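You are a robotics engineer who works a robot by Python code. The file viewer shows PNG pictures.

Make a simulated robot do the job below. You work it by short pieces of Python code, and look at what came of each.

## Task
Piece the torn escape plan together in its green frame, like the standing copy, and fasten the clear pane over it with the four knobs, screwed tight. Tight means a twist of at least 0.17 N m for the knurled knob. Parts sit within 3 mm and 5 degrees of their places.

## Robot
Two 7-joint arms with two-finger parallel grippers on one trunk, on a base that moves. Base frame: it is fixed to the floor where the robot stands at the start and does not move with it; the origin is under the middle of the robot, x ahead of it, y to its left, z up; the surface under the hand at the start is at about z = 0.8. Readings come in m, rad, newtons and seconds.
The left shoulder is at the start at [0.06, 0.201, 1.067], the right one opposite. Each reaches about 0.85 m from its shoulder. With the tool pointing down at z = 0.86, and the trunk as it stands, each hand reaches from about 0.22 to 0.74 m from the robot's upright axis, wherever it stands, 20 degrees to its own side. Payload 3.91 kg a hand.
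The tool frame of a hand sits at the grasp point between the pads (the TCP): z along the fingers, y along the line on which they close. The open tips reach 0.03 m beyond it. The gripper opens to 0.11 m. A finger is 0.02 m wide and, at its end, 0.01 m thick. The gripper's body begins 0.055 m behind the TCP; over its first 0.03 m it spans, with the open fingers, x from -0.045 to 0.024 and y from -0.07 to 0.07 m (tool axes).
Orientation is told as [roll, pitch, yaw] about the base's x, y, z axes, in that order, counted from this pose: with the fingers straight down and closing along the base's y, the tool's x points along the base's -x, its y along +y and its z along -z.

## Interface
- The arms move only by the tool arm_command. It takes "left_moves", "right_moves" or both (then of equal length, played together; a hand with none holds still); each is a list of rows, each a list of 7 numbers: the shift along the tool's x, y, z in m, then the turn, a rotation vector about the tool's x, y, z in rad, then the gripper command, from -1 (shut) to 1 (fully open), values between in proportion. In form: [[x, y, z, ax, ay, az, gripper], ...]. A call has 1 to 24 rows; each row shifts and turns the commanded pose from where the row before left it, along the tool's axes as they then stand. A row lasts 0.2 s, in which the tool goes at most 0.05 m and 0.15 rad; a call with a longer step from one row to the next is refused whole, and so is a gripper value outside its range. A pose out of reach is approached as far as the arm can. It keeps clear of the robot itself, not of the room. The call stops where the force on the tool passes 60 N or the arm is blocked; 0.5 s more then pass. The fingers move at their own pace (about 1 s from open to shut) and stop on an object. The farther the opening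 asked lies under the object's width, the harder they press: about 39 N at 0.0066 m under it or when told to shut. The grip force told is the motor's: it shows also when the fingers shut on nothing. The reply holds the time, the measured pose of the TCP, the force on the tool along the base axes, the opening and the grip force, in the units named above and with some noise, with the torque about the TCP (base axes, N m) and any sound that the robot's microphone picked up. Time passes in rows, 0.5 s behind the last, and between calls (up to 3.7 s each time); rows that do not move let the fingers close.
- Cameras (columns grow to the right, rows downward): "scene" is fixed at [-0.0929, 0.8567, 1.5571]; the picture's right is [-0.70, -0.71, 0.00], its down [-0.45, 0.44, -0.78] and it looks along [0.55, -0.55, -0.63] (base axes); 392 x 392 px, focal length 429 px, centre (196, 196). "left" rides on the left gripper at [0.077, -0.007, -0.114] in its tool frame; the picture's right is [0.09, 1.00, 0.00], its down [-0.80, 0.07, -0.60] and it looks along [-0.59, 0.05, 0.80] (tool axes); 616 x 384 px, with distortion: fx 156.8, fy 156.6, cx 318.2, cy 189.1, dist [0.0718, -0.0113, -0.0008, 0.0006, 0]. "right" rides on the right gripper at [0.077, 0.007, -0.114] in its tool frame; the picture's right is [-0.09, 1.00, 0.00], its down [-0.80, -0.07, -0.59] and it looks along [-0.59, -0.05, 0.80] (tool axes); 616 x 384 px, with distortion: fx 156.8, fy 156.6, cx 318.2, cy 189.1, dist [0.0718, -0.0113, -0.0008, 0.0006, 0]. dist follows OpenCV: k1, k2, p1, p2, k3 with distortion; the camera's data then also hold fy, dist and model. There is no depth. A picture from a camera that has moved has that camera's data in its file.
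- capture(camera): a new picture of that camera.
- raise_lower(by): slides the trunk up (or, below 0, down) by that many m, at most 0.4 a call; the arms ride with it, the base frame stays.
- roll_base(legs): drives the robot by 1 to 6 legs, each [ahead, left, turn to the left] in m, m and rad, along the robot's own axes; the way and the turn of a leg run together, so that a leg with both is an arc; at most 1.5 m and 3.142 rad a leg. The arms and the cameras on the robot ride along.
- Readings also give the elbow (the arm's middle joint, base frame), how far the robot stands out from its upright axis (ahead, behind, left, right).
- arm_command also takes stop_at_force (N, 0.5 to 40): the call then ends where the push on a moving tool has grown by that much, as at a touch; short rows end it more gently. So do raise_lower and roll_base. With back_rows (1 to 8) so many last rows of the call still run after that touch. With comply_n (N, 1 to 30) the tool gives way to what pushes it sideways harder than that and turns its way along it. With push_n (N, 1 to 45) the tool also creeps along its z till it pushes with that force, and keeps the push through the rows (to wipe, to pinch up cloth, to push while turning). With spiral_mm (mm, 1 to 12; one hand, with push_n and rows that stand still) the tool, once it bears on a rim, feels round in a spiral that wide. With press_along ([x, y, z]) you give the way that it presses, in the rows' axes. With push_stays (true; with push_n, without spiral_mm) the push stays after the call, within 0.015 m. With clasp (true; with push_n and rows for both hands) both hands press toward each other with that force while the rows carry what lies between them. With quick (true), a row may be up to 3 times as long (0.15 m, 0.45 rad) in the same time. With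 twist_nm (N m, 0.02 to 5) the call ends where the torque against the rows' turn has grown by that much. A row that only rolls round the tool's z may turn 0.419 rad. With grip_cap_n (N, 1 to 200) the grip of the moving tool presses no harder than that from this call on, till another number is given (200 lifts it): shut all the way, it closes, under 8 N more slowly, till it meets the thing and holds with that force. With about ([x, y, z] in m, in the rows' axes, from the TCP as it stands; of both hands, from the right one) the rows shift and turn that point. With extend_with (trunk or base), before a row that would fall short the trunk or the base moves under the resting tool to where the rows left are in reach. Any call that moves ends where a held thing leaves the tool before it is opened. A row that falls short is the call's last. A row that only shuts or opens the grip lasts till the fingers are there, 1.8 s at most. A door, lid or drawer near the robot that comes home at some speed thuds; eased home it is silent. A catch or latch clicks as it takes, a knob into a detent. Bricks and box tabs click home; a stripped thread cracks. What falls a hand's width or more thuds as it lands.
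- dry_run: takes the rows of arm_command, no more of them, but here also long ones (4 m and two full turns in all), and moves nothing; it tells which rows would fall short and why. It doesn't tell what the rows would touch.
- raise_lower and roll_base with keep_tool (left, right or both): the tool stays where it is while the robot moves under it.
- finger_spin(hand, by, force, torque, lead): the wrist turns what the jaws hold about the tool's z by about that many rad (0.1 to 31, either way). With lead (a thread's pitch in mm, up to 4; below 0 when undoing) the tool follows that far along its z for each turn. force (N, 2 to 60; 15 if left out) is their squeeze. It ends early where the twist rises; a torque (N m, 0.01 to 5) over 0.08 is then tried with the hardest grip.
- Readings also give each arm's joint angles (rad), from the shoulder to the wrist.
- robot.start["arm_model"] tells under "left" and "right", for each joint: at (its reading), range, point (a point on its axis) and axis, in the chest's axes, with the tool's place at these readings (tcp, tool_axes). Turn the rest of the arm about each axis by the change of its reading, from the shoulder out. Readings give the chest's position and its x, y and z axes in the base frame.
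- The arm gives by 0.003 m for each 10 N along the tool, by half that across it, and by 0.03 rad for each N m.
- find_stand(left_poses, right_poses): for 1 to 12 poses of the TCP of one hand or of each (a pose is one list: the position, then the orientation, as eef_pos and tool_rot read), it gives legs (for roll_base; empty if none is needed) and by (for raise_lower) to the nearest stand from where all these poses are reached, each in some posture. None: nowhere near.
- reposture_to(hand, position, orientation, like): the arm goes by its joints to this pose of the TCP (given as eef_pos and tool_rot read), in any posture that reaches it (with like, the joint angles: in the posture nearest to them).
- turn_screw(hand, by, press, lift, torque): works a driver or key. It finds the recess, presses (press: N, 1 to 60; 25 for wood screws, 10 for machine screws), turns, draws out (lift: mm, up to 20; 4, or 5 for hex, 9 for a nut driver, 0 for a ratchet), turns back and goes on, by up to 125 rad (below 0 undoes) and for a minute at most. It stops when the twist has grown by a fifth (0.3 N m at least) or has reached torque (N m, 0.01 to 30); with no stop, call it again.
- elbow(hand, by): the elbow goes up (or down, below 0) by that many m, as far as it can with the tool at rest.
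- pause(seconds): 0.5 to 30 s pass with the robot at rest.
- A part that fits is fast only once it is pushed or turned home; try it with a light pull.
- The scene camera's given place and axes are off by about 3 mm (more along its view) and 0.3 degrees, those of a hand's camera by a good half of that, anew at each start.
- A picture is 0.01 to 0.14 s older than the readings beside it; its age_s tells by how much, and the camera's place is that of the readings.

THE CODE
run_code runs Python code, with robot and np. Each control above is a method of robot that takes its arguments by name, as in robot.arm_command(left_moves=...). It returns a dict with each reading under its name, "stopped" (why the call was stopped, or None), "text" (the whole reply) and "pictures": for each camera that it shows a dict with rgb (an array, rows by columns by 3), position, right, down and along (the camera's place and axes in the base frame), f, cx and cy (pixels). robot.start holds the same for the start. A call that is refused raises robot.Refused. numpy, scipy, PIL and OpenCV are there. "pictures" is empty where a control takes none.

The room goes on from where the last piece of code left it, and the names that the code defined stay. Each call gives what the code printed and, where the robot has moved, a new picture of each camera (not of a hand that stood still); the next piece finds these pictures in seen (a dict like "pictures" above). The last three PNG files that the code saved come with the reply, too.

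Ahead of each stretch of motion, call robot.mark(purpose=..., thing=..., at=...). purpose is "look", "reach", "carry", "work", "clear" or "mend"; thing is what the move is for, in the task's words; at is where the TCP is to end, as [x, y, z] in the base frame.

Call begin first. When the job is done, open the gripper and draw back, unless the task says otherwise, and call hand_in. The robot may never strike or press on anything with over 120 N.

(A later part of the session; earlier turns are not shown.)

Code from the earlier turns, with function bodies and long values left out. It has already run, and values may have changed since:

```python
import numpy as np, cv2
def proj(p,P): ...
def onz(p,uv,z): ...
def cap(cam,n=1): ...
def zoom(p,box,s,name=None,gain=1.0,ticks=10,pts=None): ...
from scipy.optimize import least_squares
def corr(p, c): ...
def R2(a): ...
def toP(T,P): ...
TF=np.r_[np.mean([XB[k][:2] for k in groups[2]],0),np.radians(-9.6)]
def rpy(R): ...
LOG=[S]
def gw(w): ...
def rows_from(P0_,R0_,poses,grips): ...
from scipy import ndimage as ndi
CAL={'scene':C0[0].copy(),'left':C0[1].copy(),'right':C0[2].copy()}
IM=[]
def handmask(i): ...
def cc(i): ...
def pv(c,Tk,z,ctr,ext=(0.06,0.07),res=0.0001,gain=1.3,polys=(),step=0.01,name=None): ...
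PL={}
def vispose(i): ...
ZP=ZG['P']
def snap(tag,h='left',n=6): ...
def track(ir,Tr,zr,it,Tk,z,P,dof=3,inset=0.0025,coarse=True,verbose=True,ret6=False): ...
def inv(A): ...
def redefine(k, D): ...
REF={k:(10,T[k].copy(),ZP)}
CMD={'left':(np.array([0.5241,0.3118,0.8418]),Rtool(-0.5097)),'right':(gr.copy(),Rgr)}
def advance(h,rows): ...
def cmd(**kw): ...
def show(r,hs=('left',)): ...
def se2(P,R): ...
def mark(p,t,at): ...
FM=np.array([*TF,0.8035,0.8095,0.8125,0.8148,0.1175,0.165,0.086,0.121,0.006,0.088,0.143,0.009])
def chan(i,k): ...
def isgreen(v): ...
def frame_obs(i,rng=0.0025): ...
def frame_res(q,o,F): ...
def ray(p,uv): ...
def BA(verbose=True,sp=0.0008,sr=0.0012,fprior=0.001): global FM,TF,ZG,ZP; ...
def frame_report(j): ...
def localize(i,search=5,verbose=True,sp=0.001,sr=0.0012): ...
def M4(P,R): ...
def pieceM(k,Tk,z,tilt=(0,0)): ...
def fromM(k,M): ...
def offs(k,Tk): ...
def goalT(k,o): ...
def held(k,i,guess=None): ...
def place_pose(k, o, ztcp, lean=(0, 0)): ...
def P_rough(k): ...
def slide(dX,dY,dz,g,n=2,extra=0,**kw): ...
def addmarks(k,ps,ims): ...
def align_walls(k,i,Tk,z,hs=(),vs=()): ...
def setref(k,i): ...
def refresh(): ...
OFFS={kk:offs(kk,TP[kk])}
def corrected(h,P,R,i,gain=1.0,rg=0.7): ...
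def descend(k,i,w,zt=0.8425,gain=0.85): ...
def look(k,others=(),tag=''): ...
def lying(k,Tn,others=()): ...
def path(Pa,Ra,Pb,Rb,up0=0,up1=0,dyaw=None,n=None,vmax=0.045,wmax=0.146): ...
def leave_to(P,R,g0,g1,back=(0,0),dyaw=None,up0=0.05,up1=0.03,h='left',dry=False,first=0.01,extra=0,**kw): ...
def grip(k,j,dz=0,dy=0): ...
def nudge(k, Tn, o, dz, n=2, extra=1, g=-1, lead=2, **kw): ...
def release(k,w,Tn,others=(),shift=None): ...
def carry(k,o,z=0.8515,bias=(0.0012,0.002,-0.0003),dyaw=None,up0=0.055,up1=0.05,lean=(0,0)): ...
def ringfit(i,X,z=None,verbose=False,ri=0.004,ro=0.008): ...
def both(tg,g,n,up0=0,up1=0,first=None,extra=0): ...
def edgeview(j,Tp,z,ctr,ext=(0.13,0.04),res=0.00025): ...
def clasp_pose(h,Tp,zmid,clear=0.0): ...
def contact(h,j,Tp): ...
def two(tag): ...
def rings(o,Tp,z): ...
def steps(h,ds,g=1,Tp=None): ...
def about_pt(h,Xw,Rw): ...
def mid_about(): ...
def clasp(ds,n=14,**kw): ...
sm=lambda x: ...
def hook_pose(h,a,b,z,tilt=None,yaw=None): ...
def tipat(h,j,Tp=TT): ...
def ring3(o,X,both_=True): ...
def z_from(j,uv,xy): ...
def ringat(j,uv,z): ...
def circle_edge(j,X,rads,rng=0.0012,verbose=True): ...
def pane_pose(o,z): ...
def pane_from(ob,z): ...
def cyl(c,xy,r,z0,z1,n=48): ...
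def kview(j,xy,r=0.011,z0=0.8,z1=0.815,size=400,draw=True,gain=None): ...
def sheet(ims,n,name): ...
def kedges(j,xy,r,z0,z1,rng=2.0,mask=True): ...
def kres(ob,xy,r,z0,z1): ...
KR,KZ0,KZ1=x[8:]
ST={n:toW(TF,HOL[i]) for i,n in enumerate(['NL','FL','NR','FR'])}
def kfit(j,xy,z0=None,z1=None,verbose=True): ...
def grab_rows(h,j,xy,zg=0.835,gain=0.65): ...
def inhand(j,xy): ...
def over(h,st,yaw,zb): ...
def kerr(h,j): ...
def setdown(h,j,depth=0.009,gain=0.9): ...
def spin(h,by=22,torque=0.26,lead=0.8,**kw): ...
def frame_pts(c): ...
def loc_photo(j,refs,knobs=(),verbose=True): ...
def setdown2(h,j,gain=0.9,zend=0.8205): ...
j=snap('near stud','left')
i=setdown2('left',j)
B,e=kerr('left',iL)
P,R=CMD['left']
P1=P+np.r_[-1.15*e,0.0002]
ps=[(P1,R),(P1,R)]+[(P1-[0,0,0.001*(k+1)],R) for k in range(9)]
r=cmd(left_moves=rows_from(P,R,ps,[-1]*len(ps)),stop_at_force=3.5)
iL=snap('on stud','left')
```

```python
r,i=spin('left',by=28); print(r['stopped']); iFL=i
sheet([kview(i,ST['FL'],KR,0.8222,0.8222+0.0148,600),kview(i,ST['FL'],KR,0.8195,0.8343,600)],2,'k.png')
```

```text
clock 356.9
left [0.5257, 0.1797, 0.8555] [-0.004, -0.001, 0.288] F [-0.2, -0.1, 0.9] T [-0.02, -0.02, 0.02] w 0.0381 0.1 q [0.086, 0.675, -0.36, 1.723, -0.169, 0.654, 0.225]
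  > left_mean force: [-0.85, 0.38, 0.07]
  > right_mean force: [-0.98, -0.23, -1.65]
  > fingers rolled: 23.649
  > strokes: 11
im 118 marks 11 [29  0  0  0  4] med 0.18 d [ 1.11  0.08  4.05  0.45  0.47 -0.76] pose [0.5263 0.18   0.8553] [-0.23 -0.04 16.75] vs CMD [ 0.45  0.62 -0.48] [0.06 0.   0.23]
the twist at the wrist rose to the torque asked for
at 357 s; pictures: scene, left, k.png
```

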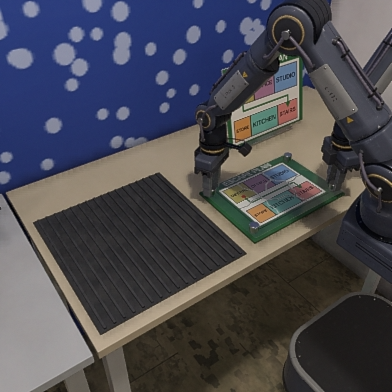

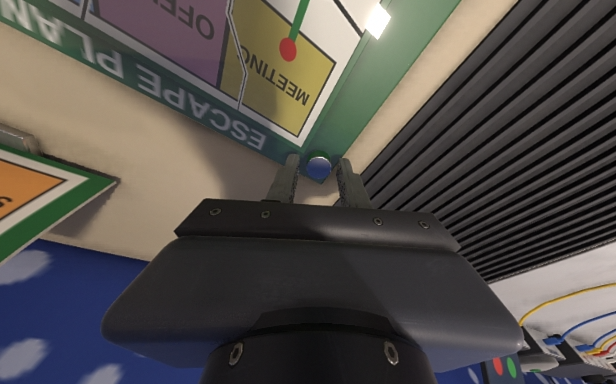

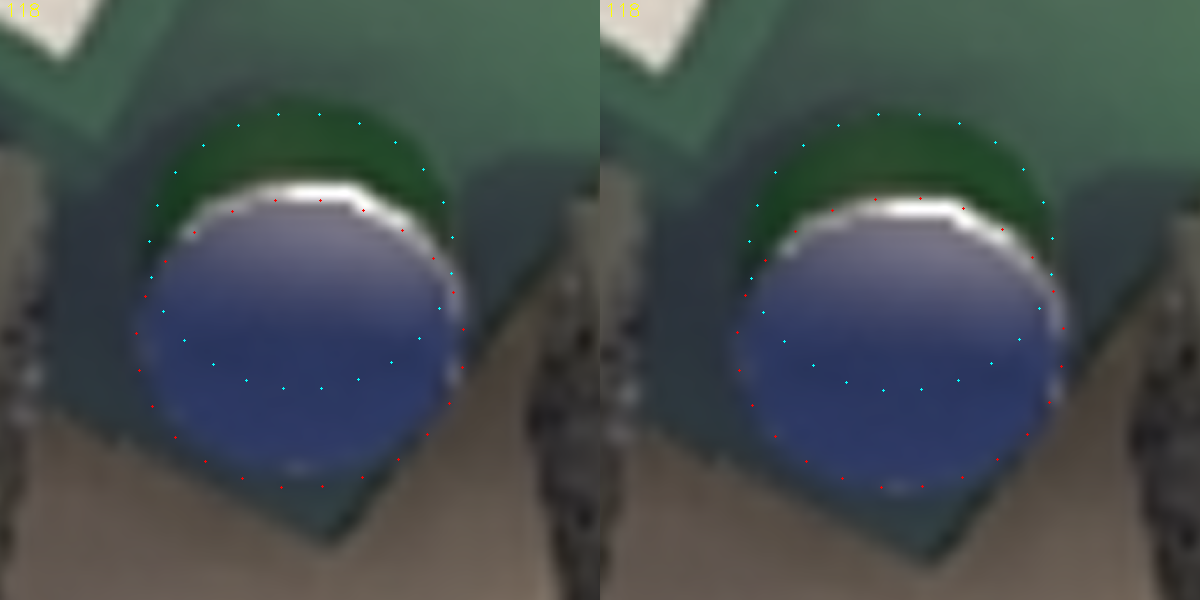

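```python
r,i=spin('right',by=28); print(r['stopped']); iNR=i
sheet([kview(i,ST['NR'],KR,0.8222,0.8222+0.0148,600),kview(i,ST['NR'],KR,0.8195,0.8343,600)],2,'k.png')
```

```text
clock 409.6
right [0.3044, -0.0726, 0.8565] [-0.006, -0.007, -1.618] F [0.0, -0.3, 0.3] T [-0.02, -0.01, 0.01] w 0.0376 0.1 q [-1.339, 1.035, -0.586, 2.018, 0.562, 0.562, 1.854]
  > left_mean force: [-0.23, -0.5, -0.06]
  > right_mean force: [-0.65, 0.26, -0.45]
  > fingers rolled: 19.338
  > strokes: 9
im 119 marks 9 [47  0  0  0  4] med 0.18 d [-0.08 -0.2   2.88  0.25  1.91 -0.08] pose [ 0.3035 -0.0715  0.8561] [ -0.25  -0.61 -92.63] vs CMD [-0.22  1.5  -0.25] [-0.   -0.01  0.17]
the twist at the wrist rose to the torque asked for
at 410 s; pictures: scene, right, k.png
```

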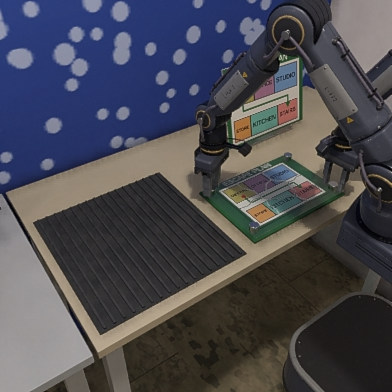

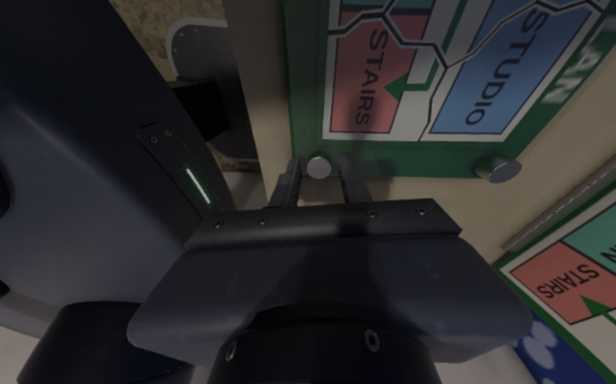

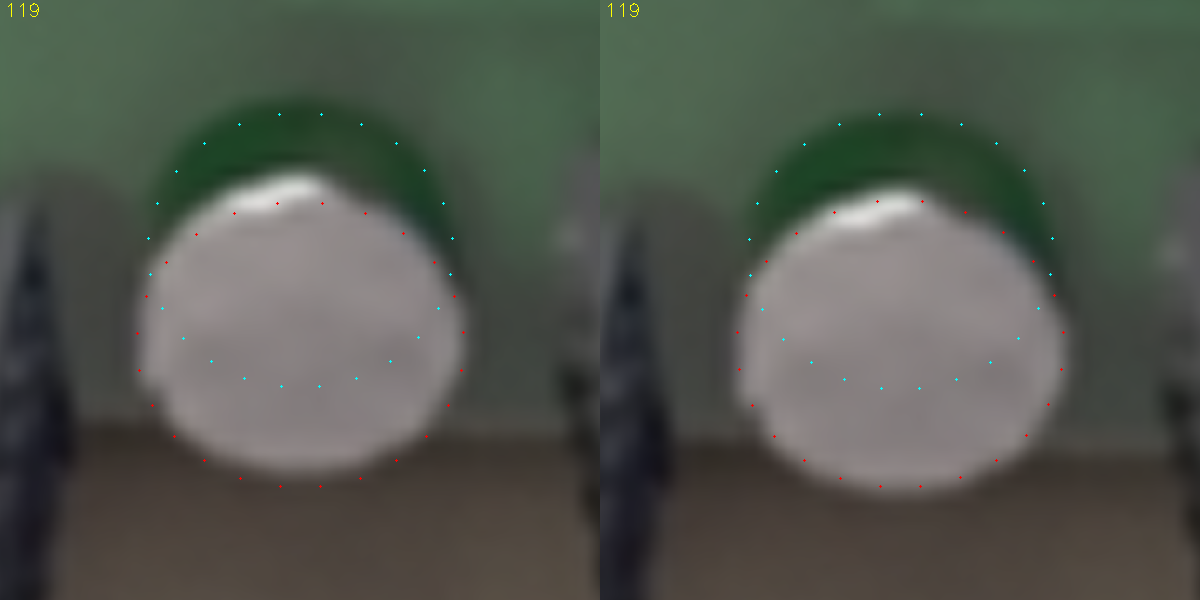

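```python
tg={'left':(CMD['left'][0]+np.r_[R2(TF[2])@np.array([-0.05,0.04]),0.13],CMD['left'][1]),'right':(CMD['right'][0]+np.r_[R2(TF[2])@np.array([0.04,-0.06]),0.13],CMD['right'][1])}
rows=both(tg,[gw(0.05),1],8,0.06,0.0,extra=1)
tx=robot.dry_run(**rows)['text']; print(tx[:300])
if 'every row is in reach' in tx:
    robot.mark(purpose='clear',thing='knurled knob',at=[float(v) for v in tg['left'][0]])
    r=cmd(**rows); show(r,('left','right'))
    o=two('final')
    for h in o:
        for k in REF:
            try:
                T=track(*REF[k],o[h],goalT(k,OFFS[k]),ZP,PL[k],3); print(h,k,offs(k,T[0] if isinstance(T,tuple) else T))
            except Exception as e: print(h,k,'err',e)
    pv(cc(o['right']),TF,ZP,(0,0),(0.135,0.185),0.00025,1.7,step=0,name='top.png')
for q in LOG[-22:]:
    for l in q['text'].split('\n'):
        if any(w in l.lower() for w in ('sound','crack','thud','click','heard')): print(q.get('clock'),l)
```

```text
every row is in reach
clock 411.7
left [0.4819, 0.2274, 0.9868] [-0.001, -0.003, 0.289] F [-0.7, 0.7, 0.2] T [0.0, 0.02, -0.01] w 0.1101 0.0 q [0.033, 0.298, -0.415, 1.766, -0.243, 0.963, 0.155]
right [0.332, -0.1384, 0.9846] [-0.004, -0.007, -1.619] F [-0.5, 1.0, 0.3] T [0.02, 0.03, 0.0] w 0.1099 0.2 q [-1.419, 0.7, -0.885, 1.991, 0.3, 0.908, 1.85]
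im 120 marks 17 [55  0  0  0 12] med 0.27 d [-0.2  -0.37  4.82  0.86  1.47 -0.22] pose [0.482  0.2282 0.986 ] [-0.16 -0.12 16.85] vs CMD [-1.32  0.97  0.27] [ 0.15 -0.05  0.33]
im 121 marks 7 [86  0  0  0  6] med 0.2 d [ 0.97 -0.74  2.64  1.28  2.06 -0.56] pose [ 0.333  -0.1382  0.9852] [ -0.19  -0.3  -92.59] vs CMD [-0.01  0.63 -1.16] [ 0.3  -0.09  0.2 ]
track 120 ncc 0.939 cen [0.4675 0.1311] deg -9.81 z 0.8163 tilt [0. 0.]
left MEETING [ 0.39  0.   -0.11]
track 120 ncc 0.958 cen [0.4706 0.0578] deg -9.8 z 0.8163 tilt [0. 0.]
left OFFICE [ 0.53  1.2  -0.1 ]
track 120 ncc 0.967 cen [ 0.4494 -0.0327] deg -9.8 z 0.8163 tilt [0. 0.]
left STUDIO [ 0.49  0.55 -0.11]
track 120 ncc 0.942 cen [0.3852 0.1413] deg -9.75 z 0.8163 tilt [0. 0.]
left STORE [-0.71 -0.1  -0.05]
track 120 ncc 0.988 cen [0.3574 0.0697] deg -9.96 z 0.8163 tilt [0. 0.]
left KITCHEN [-0.53  1.8  -0.27]
numpy/_core/_methods.py:222: RuntimeWarning: Degrees of freedom <= 0 for slice
  ret = _var(a, axis=axis, dtype=dtype, out=out, ddof=ddof,
numpy/_core/_methods.py:180: RuntimeWarning: invalid value encountered in divide
  arrmean = um.true_divide(arrmean, div, out=arrmean,
numpy/_core/_methods.py:214: RuntimeWarning: invalid value encountered in scalar divide
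  ret = ret.dtype.type(ret / rcount)
track 120 ncc nan cen [ 0.3591 -0.023 ] deg -9.63 z 0.8163 tilt [0. 0.]
left STAIRS [-0.56  0.02  0.07]
track 120 ncc 0.971 cen [0.4083 0.0383] deg -9.77 z 0.8163 tilt [0. 0.]
left CENTER [ 0.39  0.13 -0.07]
track 121 ncc nan cen [0.4676 0.131 ] deg -10.09 z 0.8163 tilt [0. 0.]
right MEETING [ 0.51 -0.14 -0.39]
track 121 ncc nan cen [0.4707 0.0578] deg -9.82 z 0.8163 tilt [0. 0.]
right OFFICE [ 0.65  1.28 -0.12]
track 121 ncc 0.968 cen [ 0.4494 -0.0326] deg -9.72 z 0.8163 tilt [0. 0.]
right STUDIO [ 0.52  0.62 -0.03]
track 121 ncc nan cen [0.3853 0.1414] deg -9.75 z 0.8163 tilt [0. 0.]
right STORE [-0.6   0.1  -0.05]
track 121 ncc nan cen [0.3575 0.0695] deg -9.7 z 0.8163 tilt [0. 0.]
right KITCHEN [-0.35  1.6   0.  ]
track 121 ncc 0.952 cen [ 0.3591 -0.0229] deg -9.76 z 0.8163 tilt [0. 0.]
right STAIRS [-0.54  0.12 -0.06]
track 121 ncc nan cen [0.4081 0.0389] deg -9.92 z 0.8163 tilt [0. 0.]
right CENTER [ 0.13  0.67 -0.22]
at 412 s; pictures: scene, right, left, top.png
```

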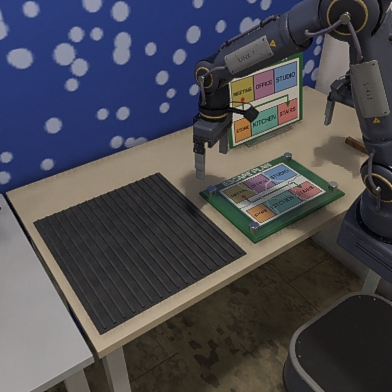

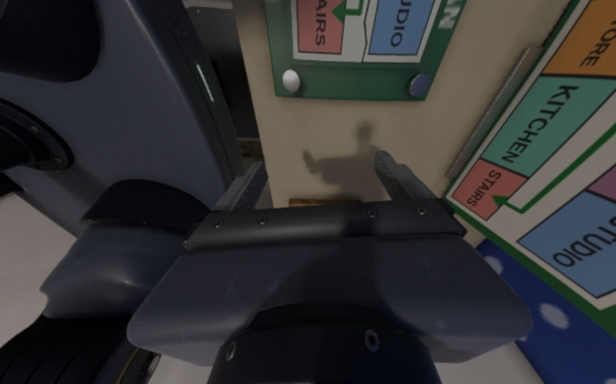

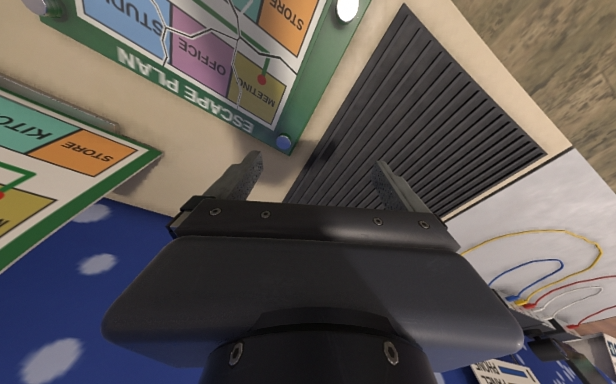

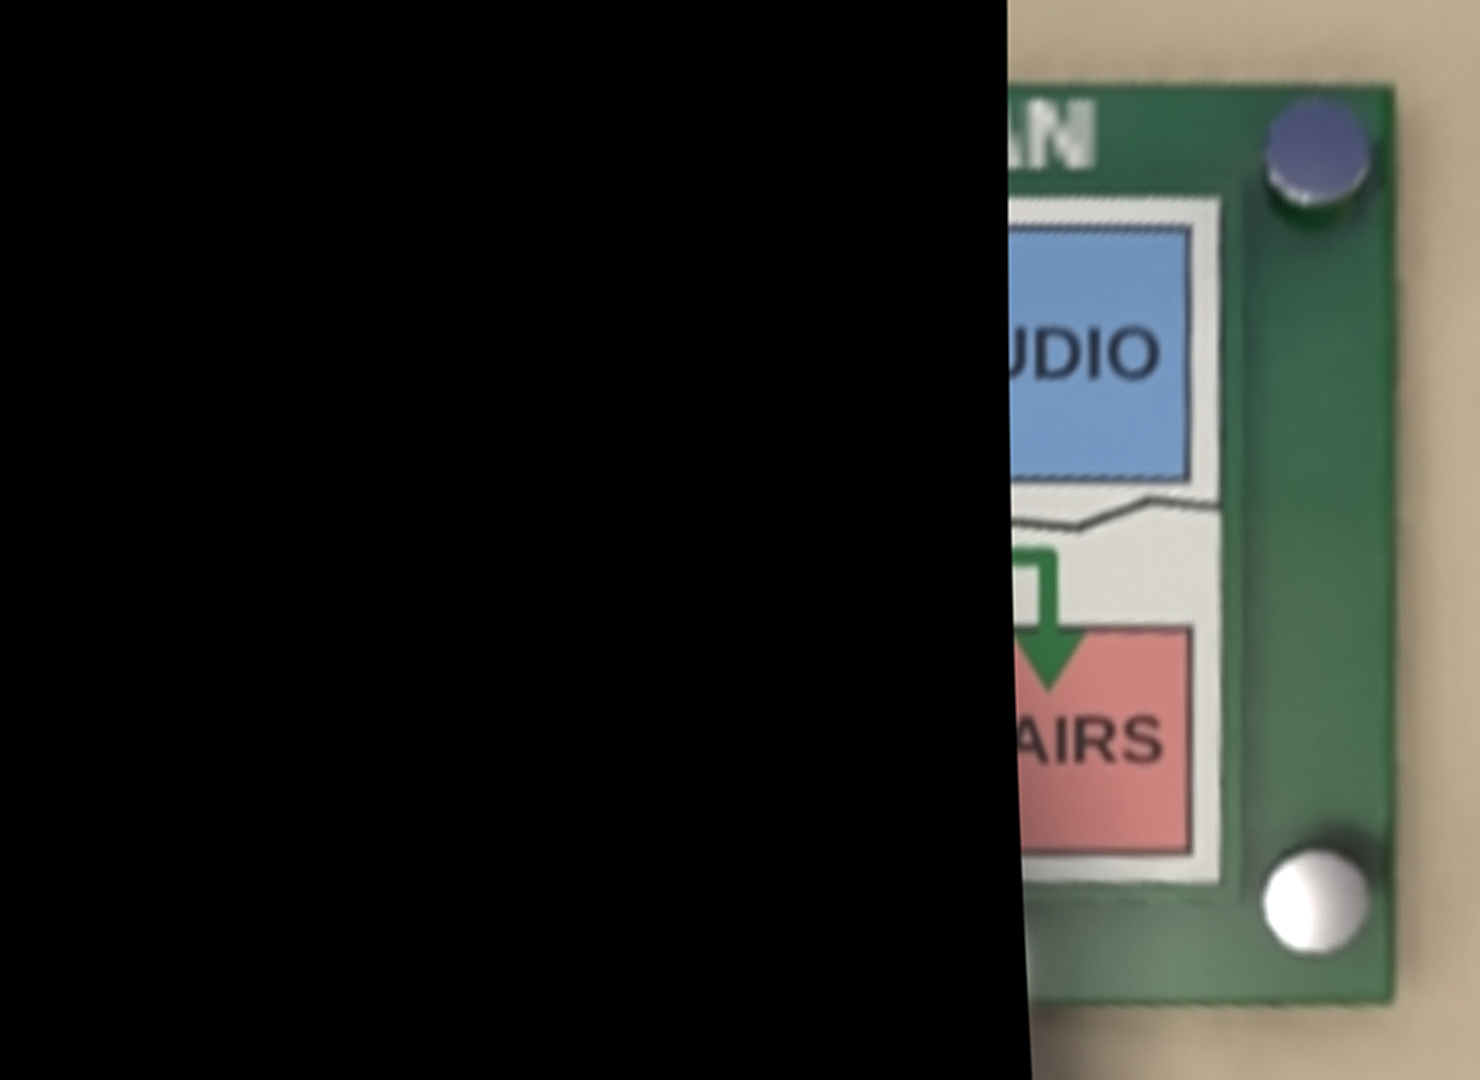

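```python
ims=[]
for n,js in (('NL',(103,110,112,117,120)),('FL',(118,120)),('NR',(119,121)),('FR',(105,113,119,121))):
    for j in js[-2:]: ims.append(kview(j,ST[n],KR,0.8195,0.8343,400))
sheet(ims,4,'k.png')
p=cap('scene',8); zoom(p,(160,40,392,260),6,'s.png',gain=1.25,ticks=0);
```

```text
at 412 s; pictures: k.png, s.png
```

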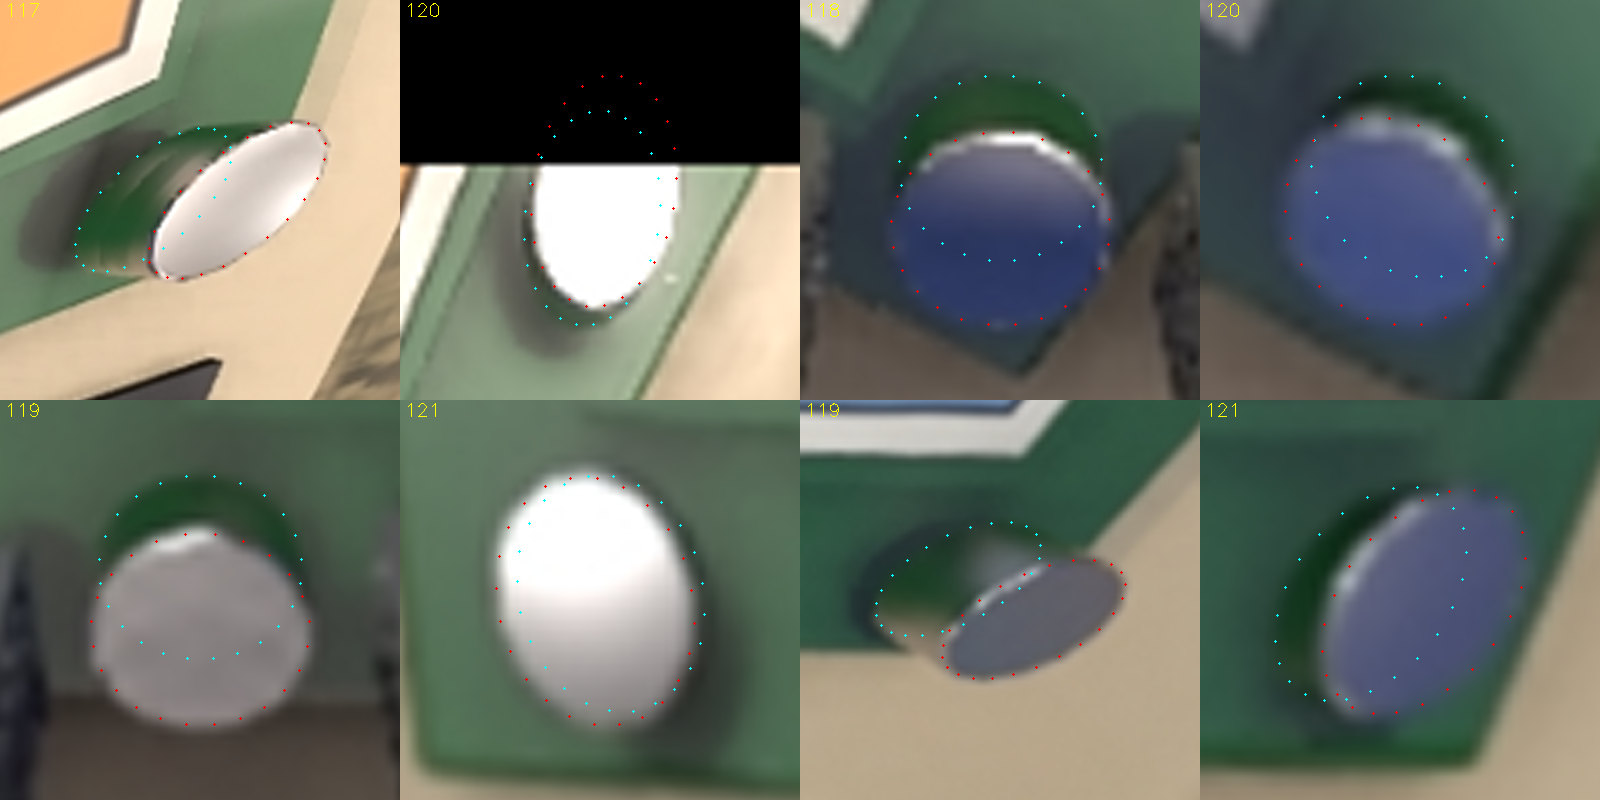

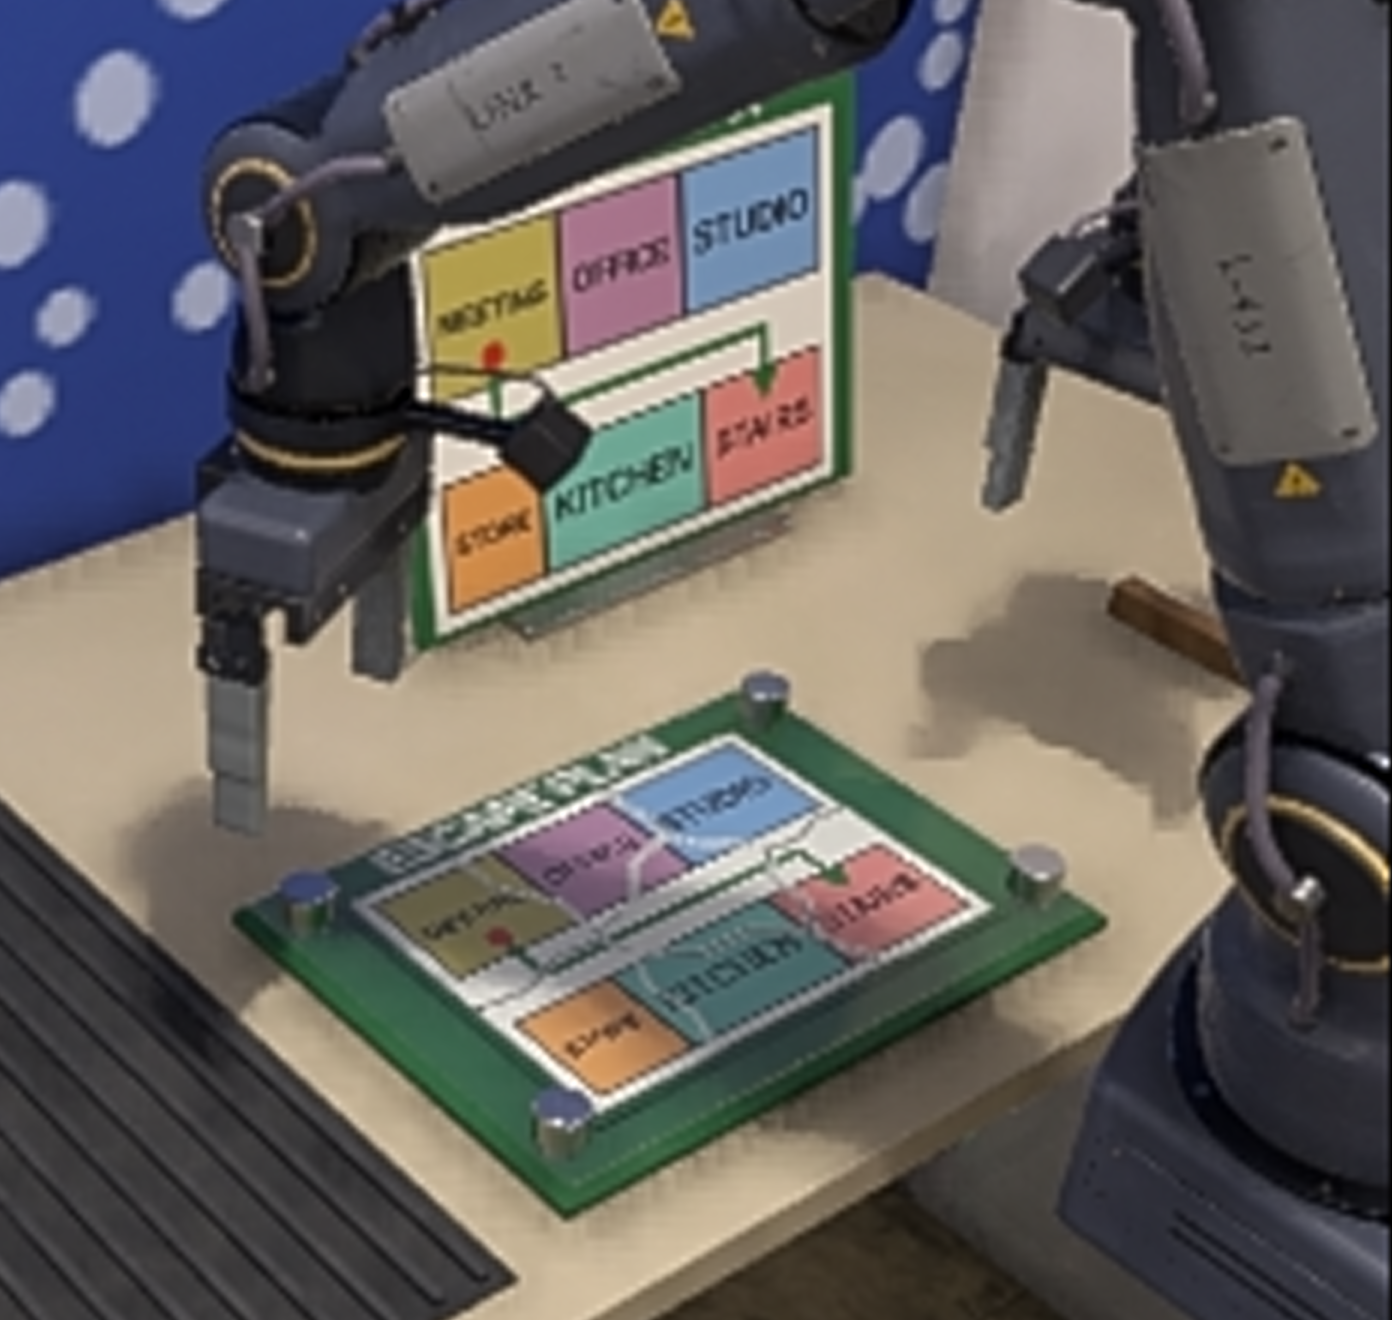

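Request:
hand_in()

```text
Handed in.
```

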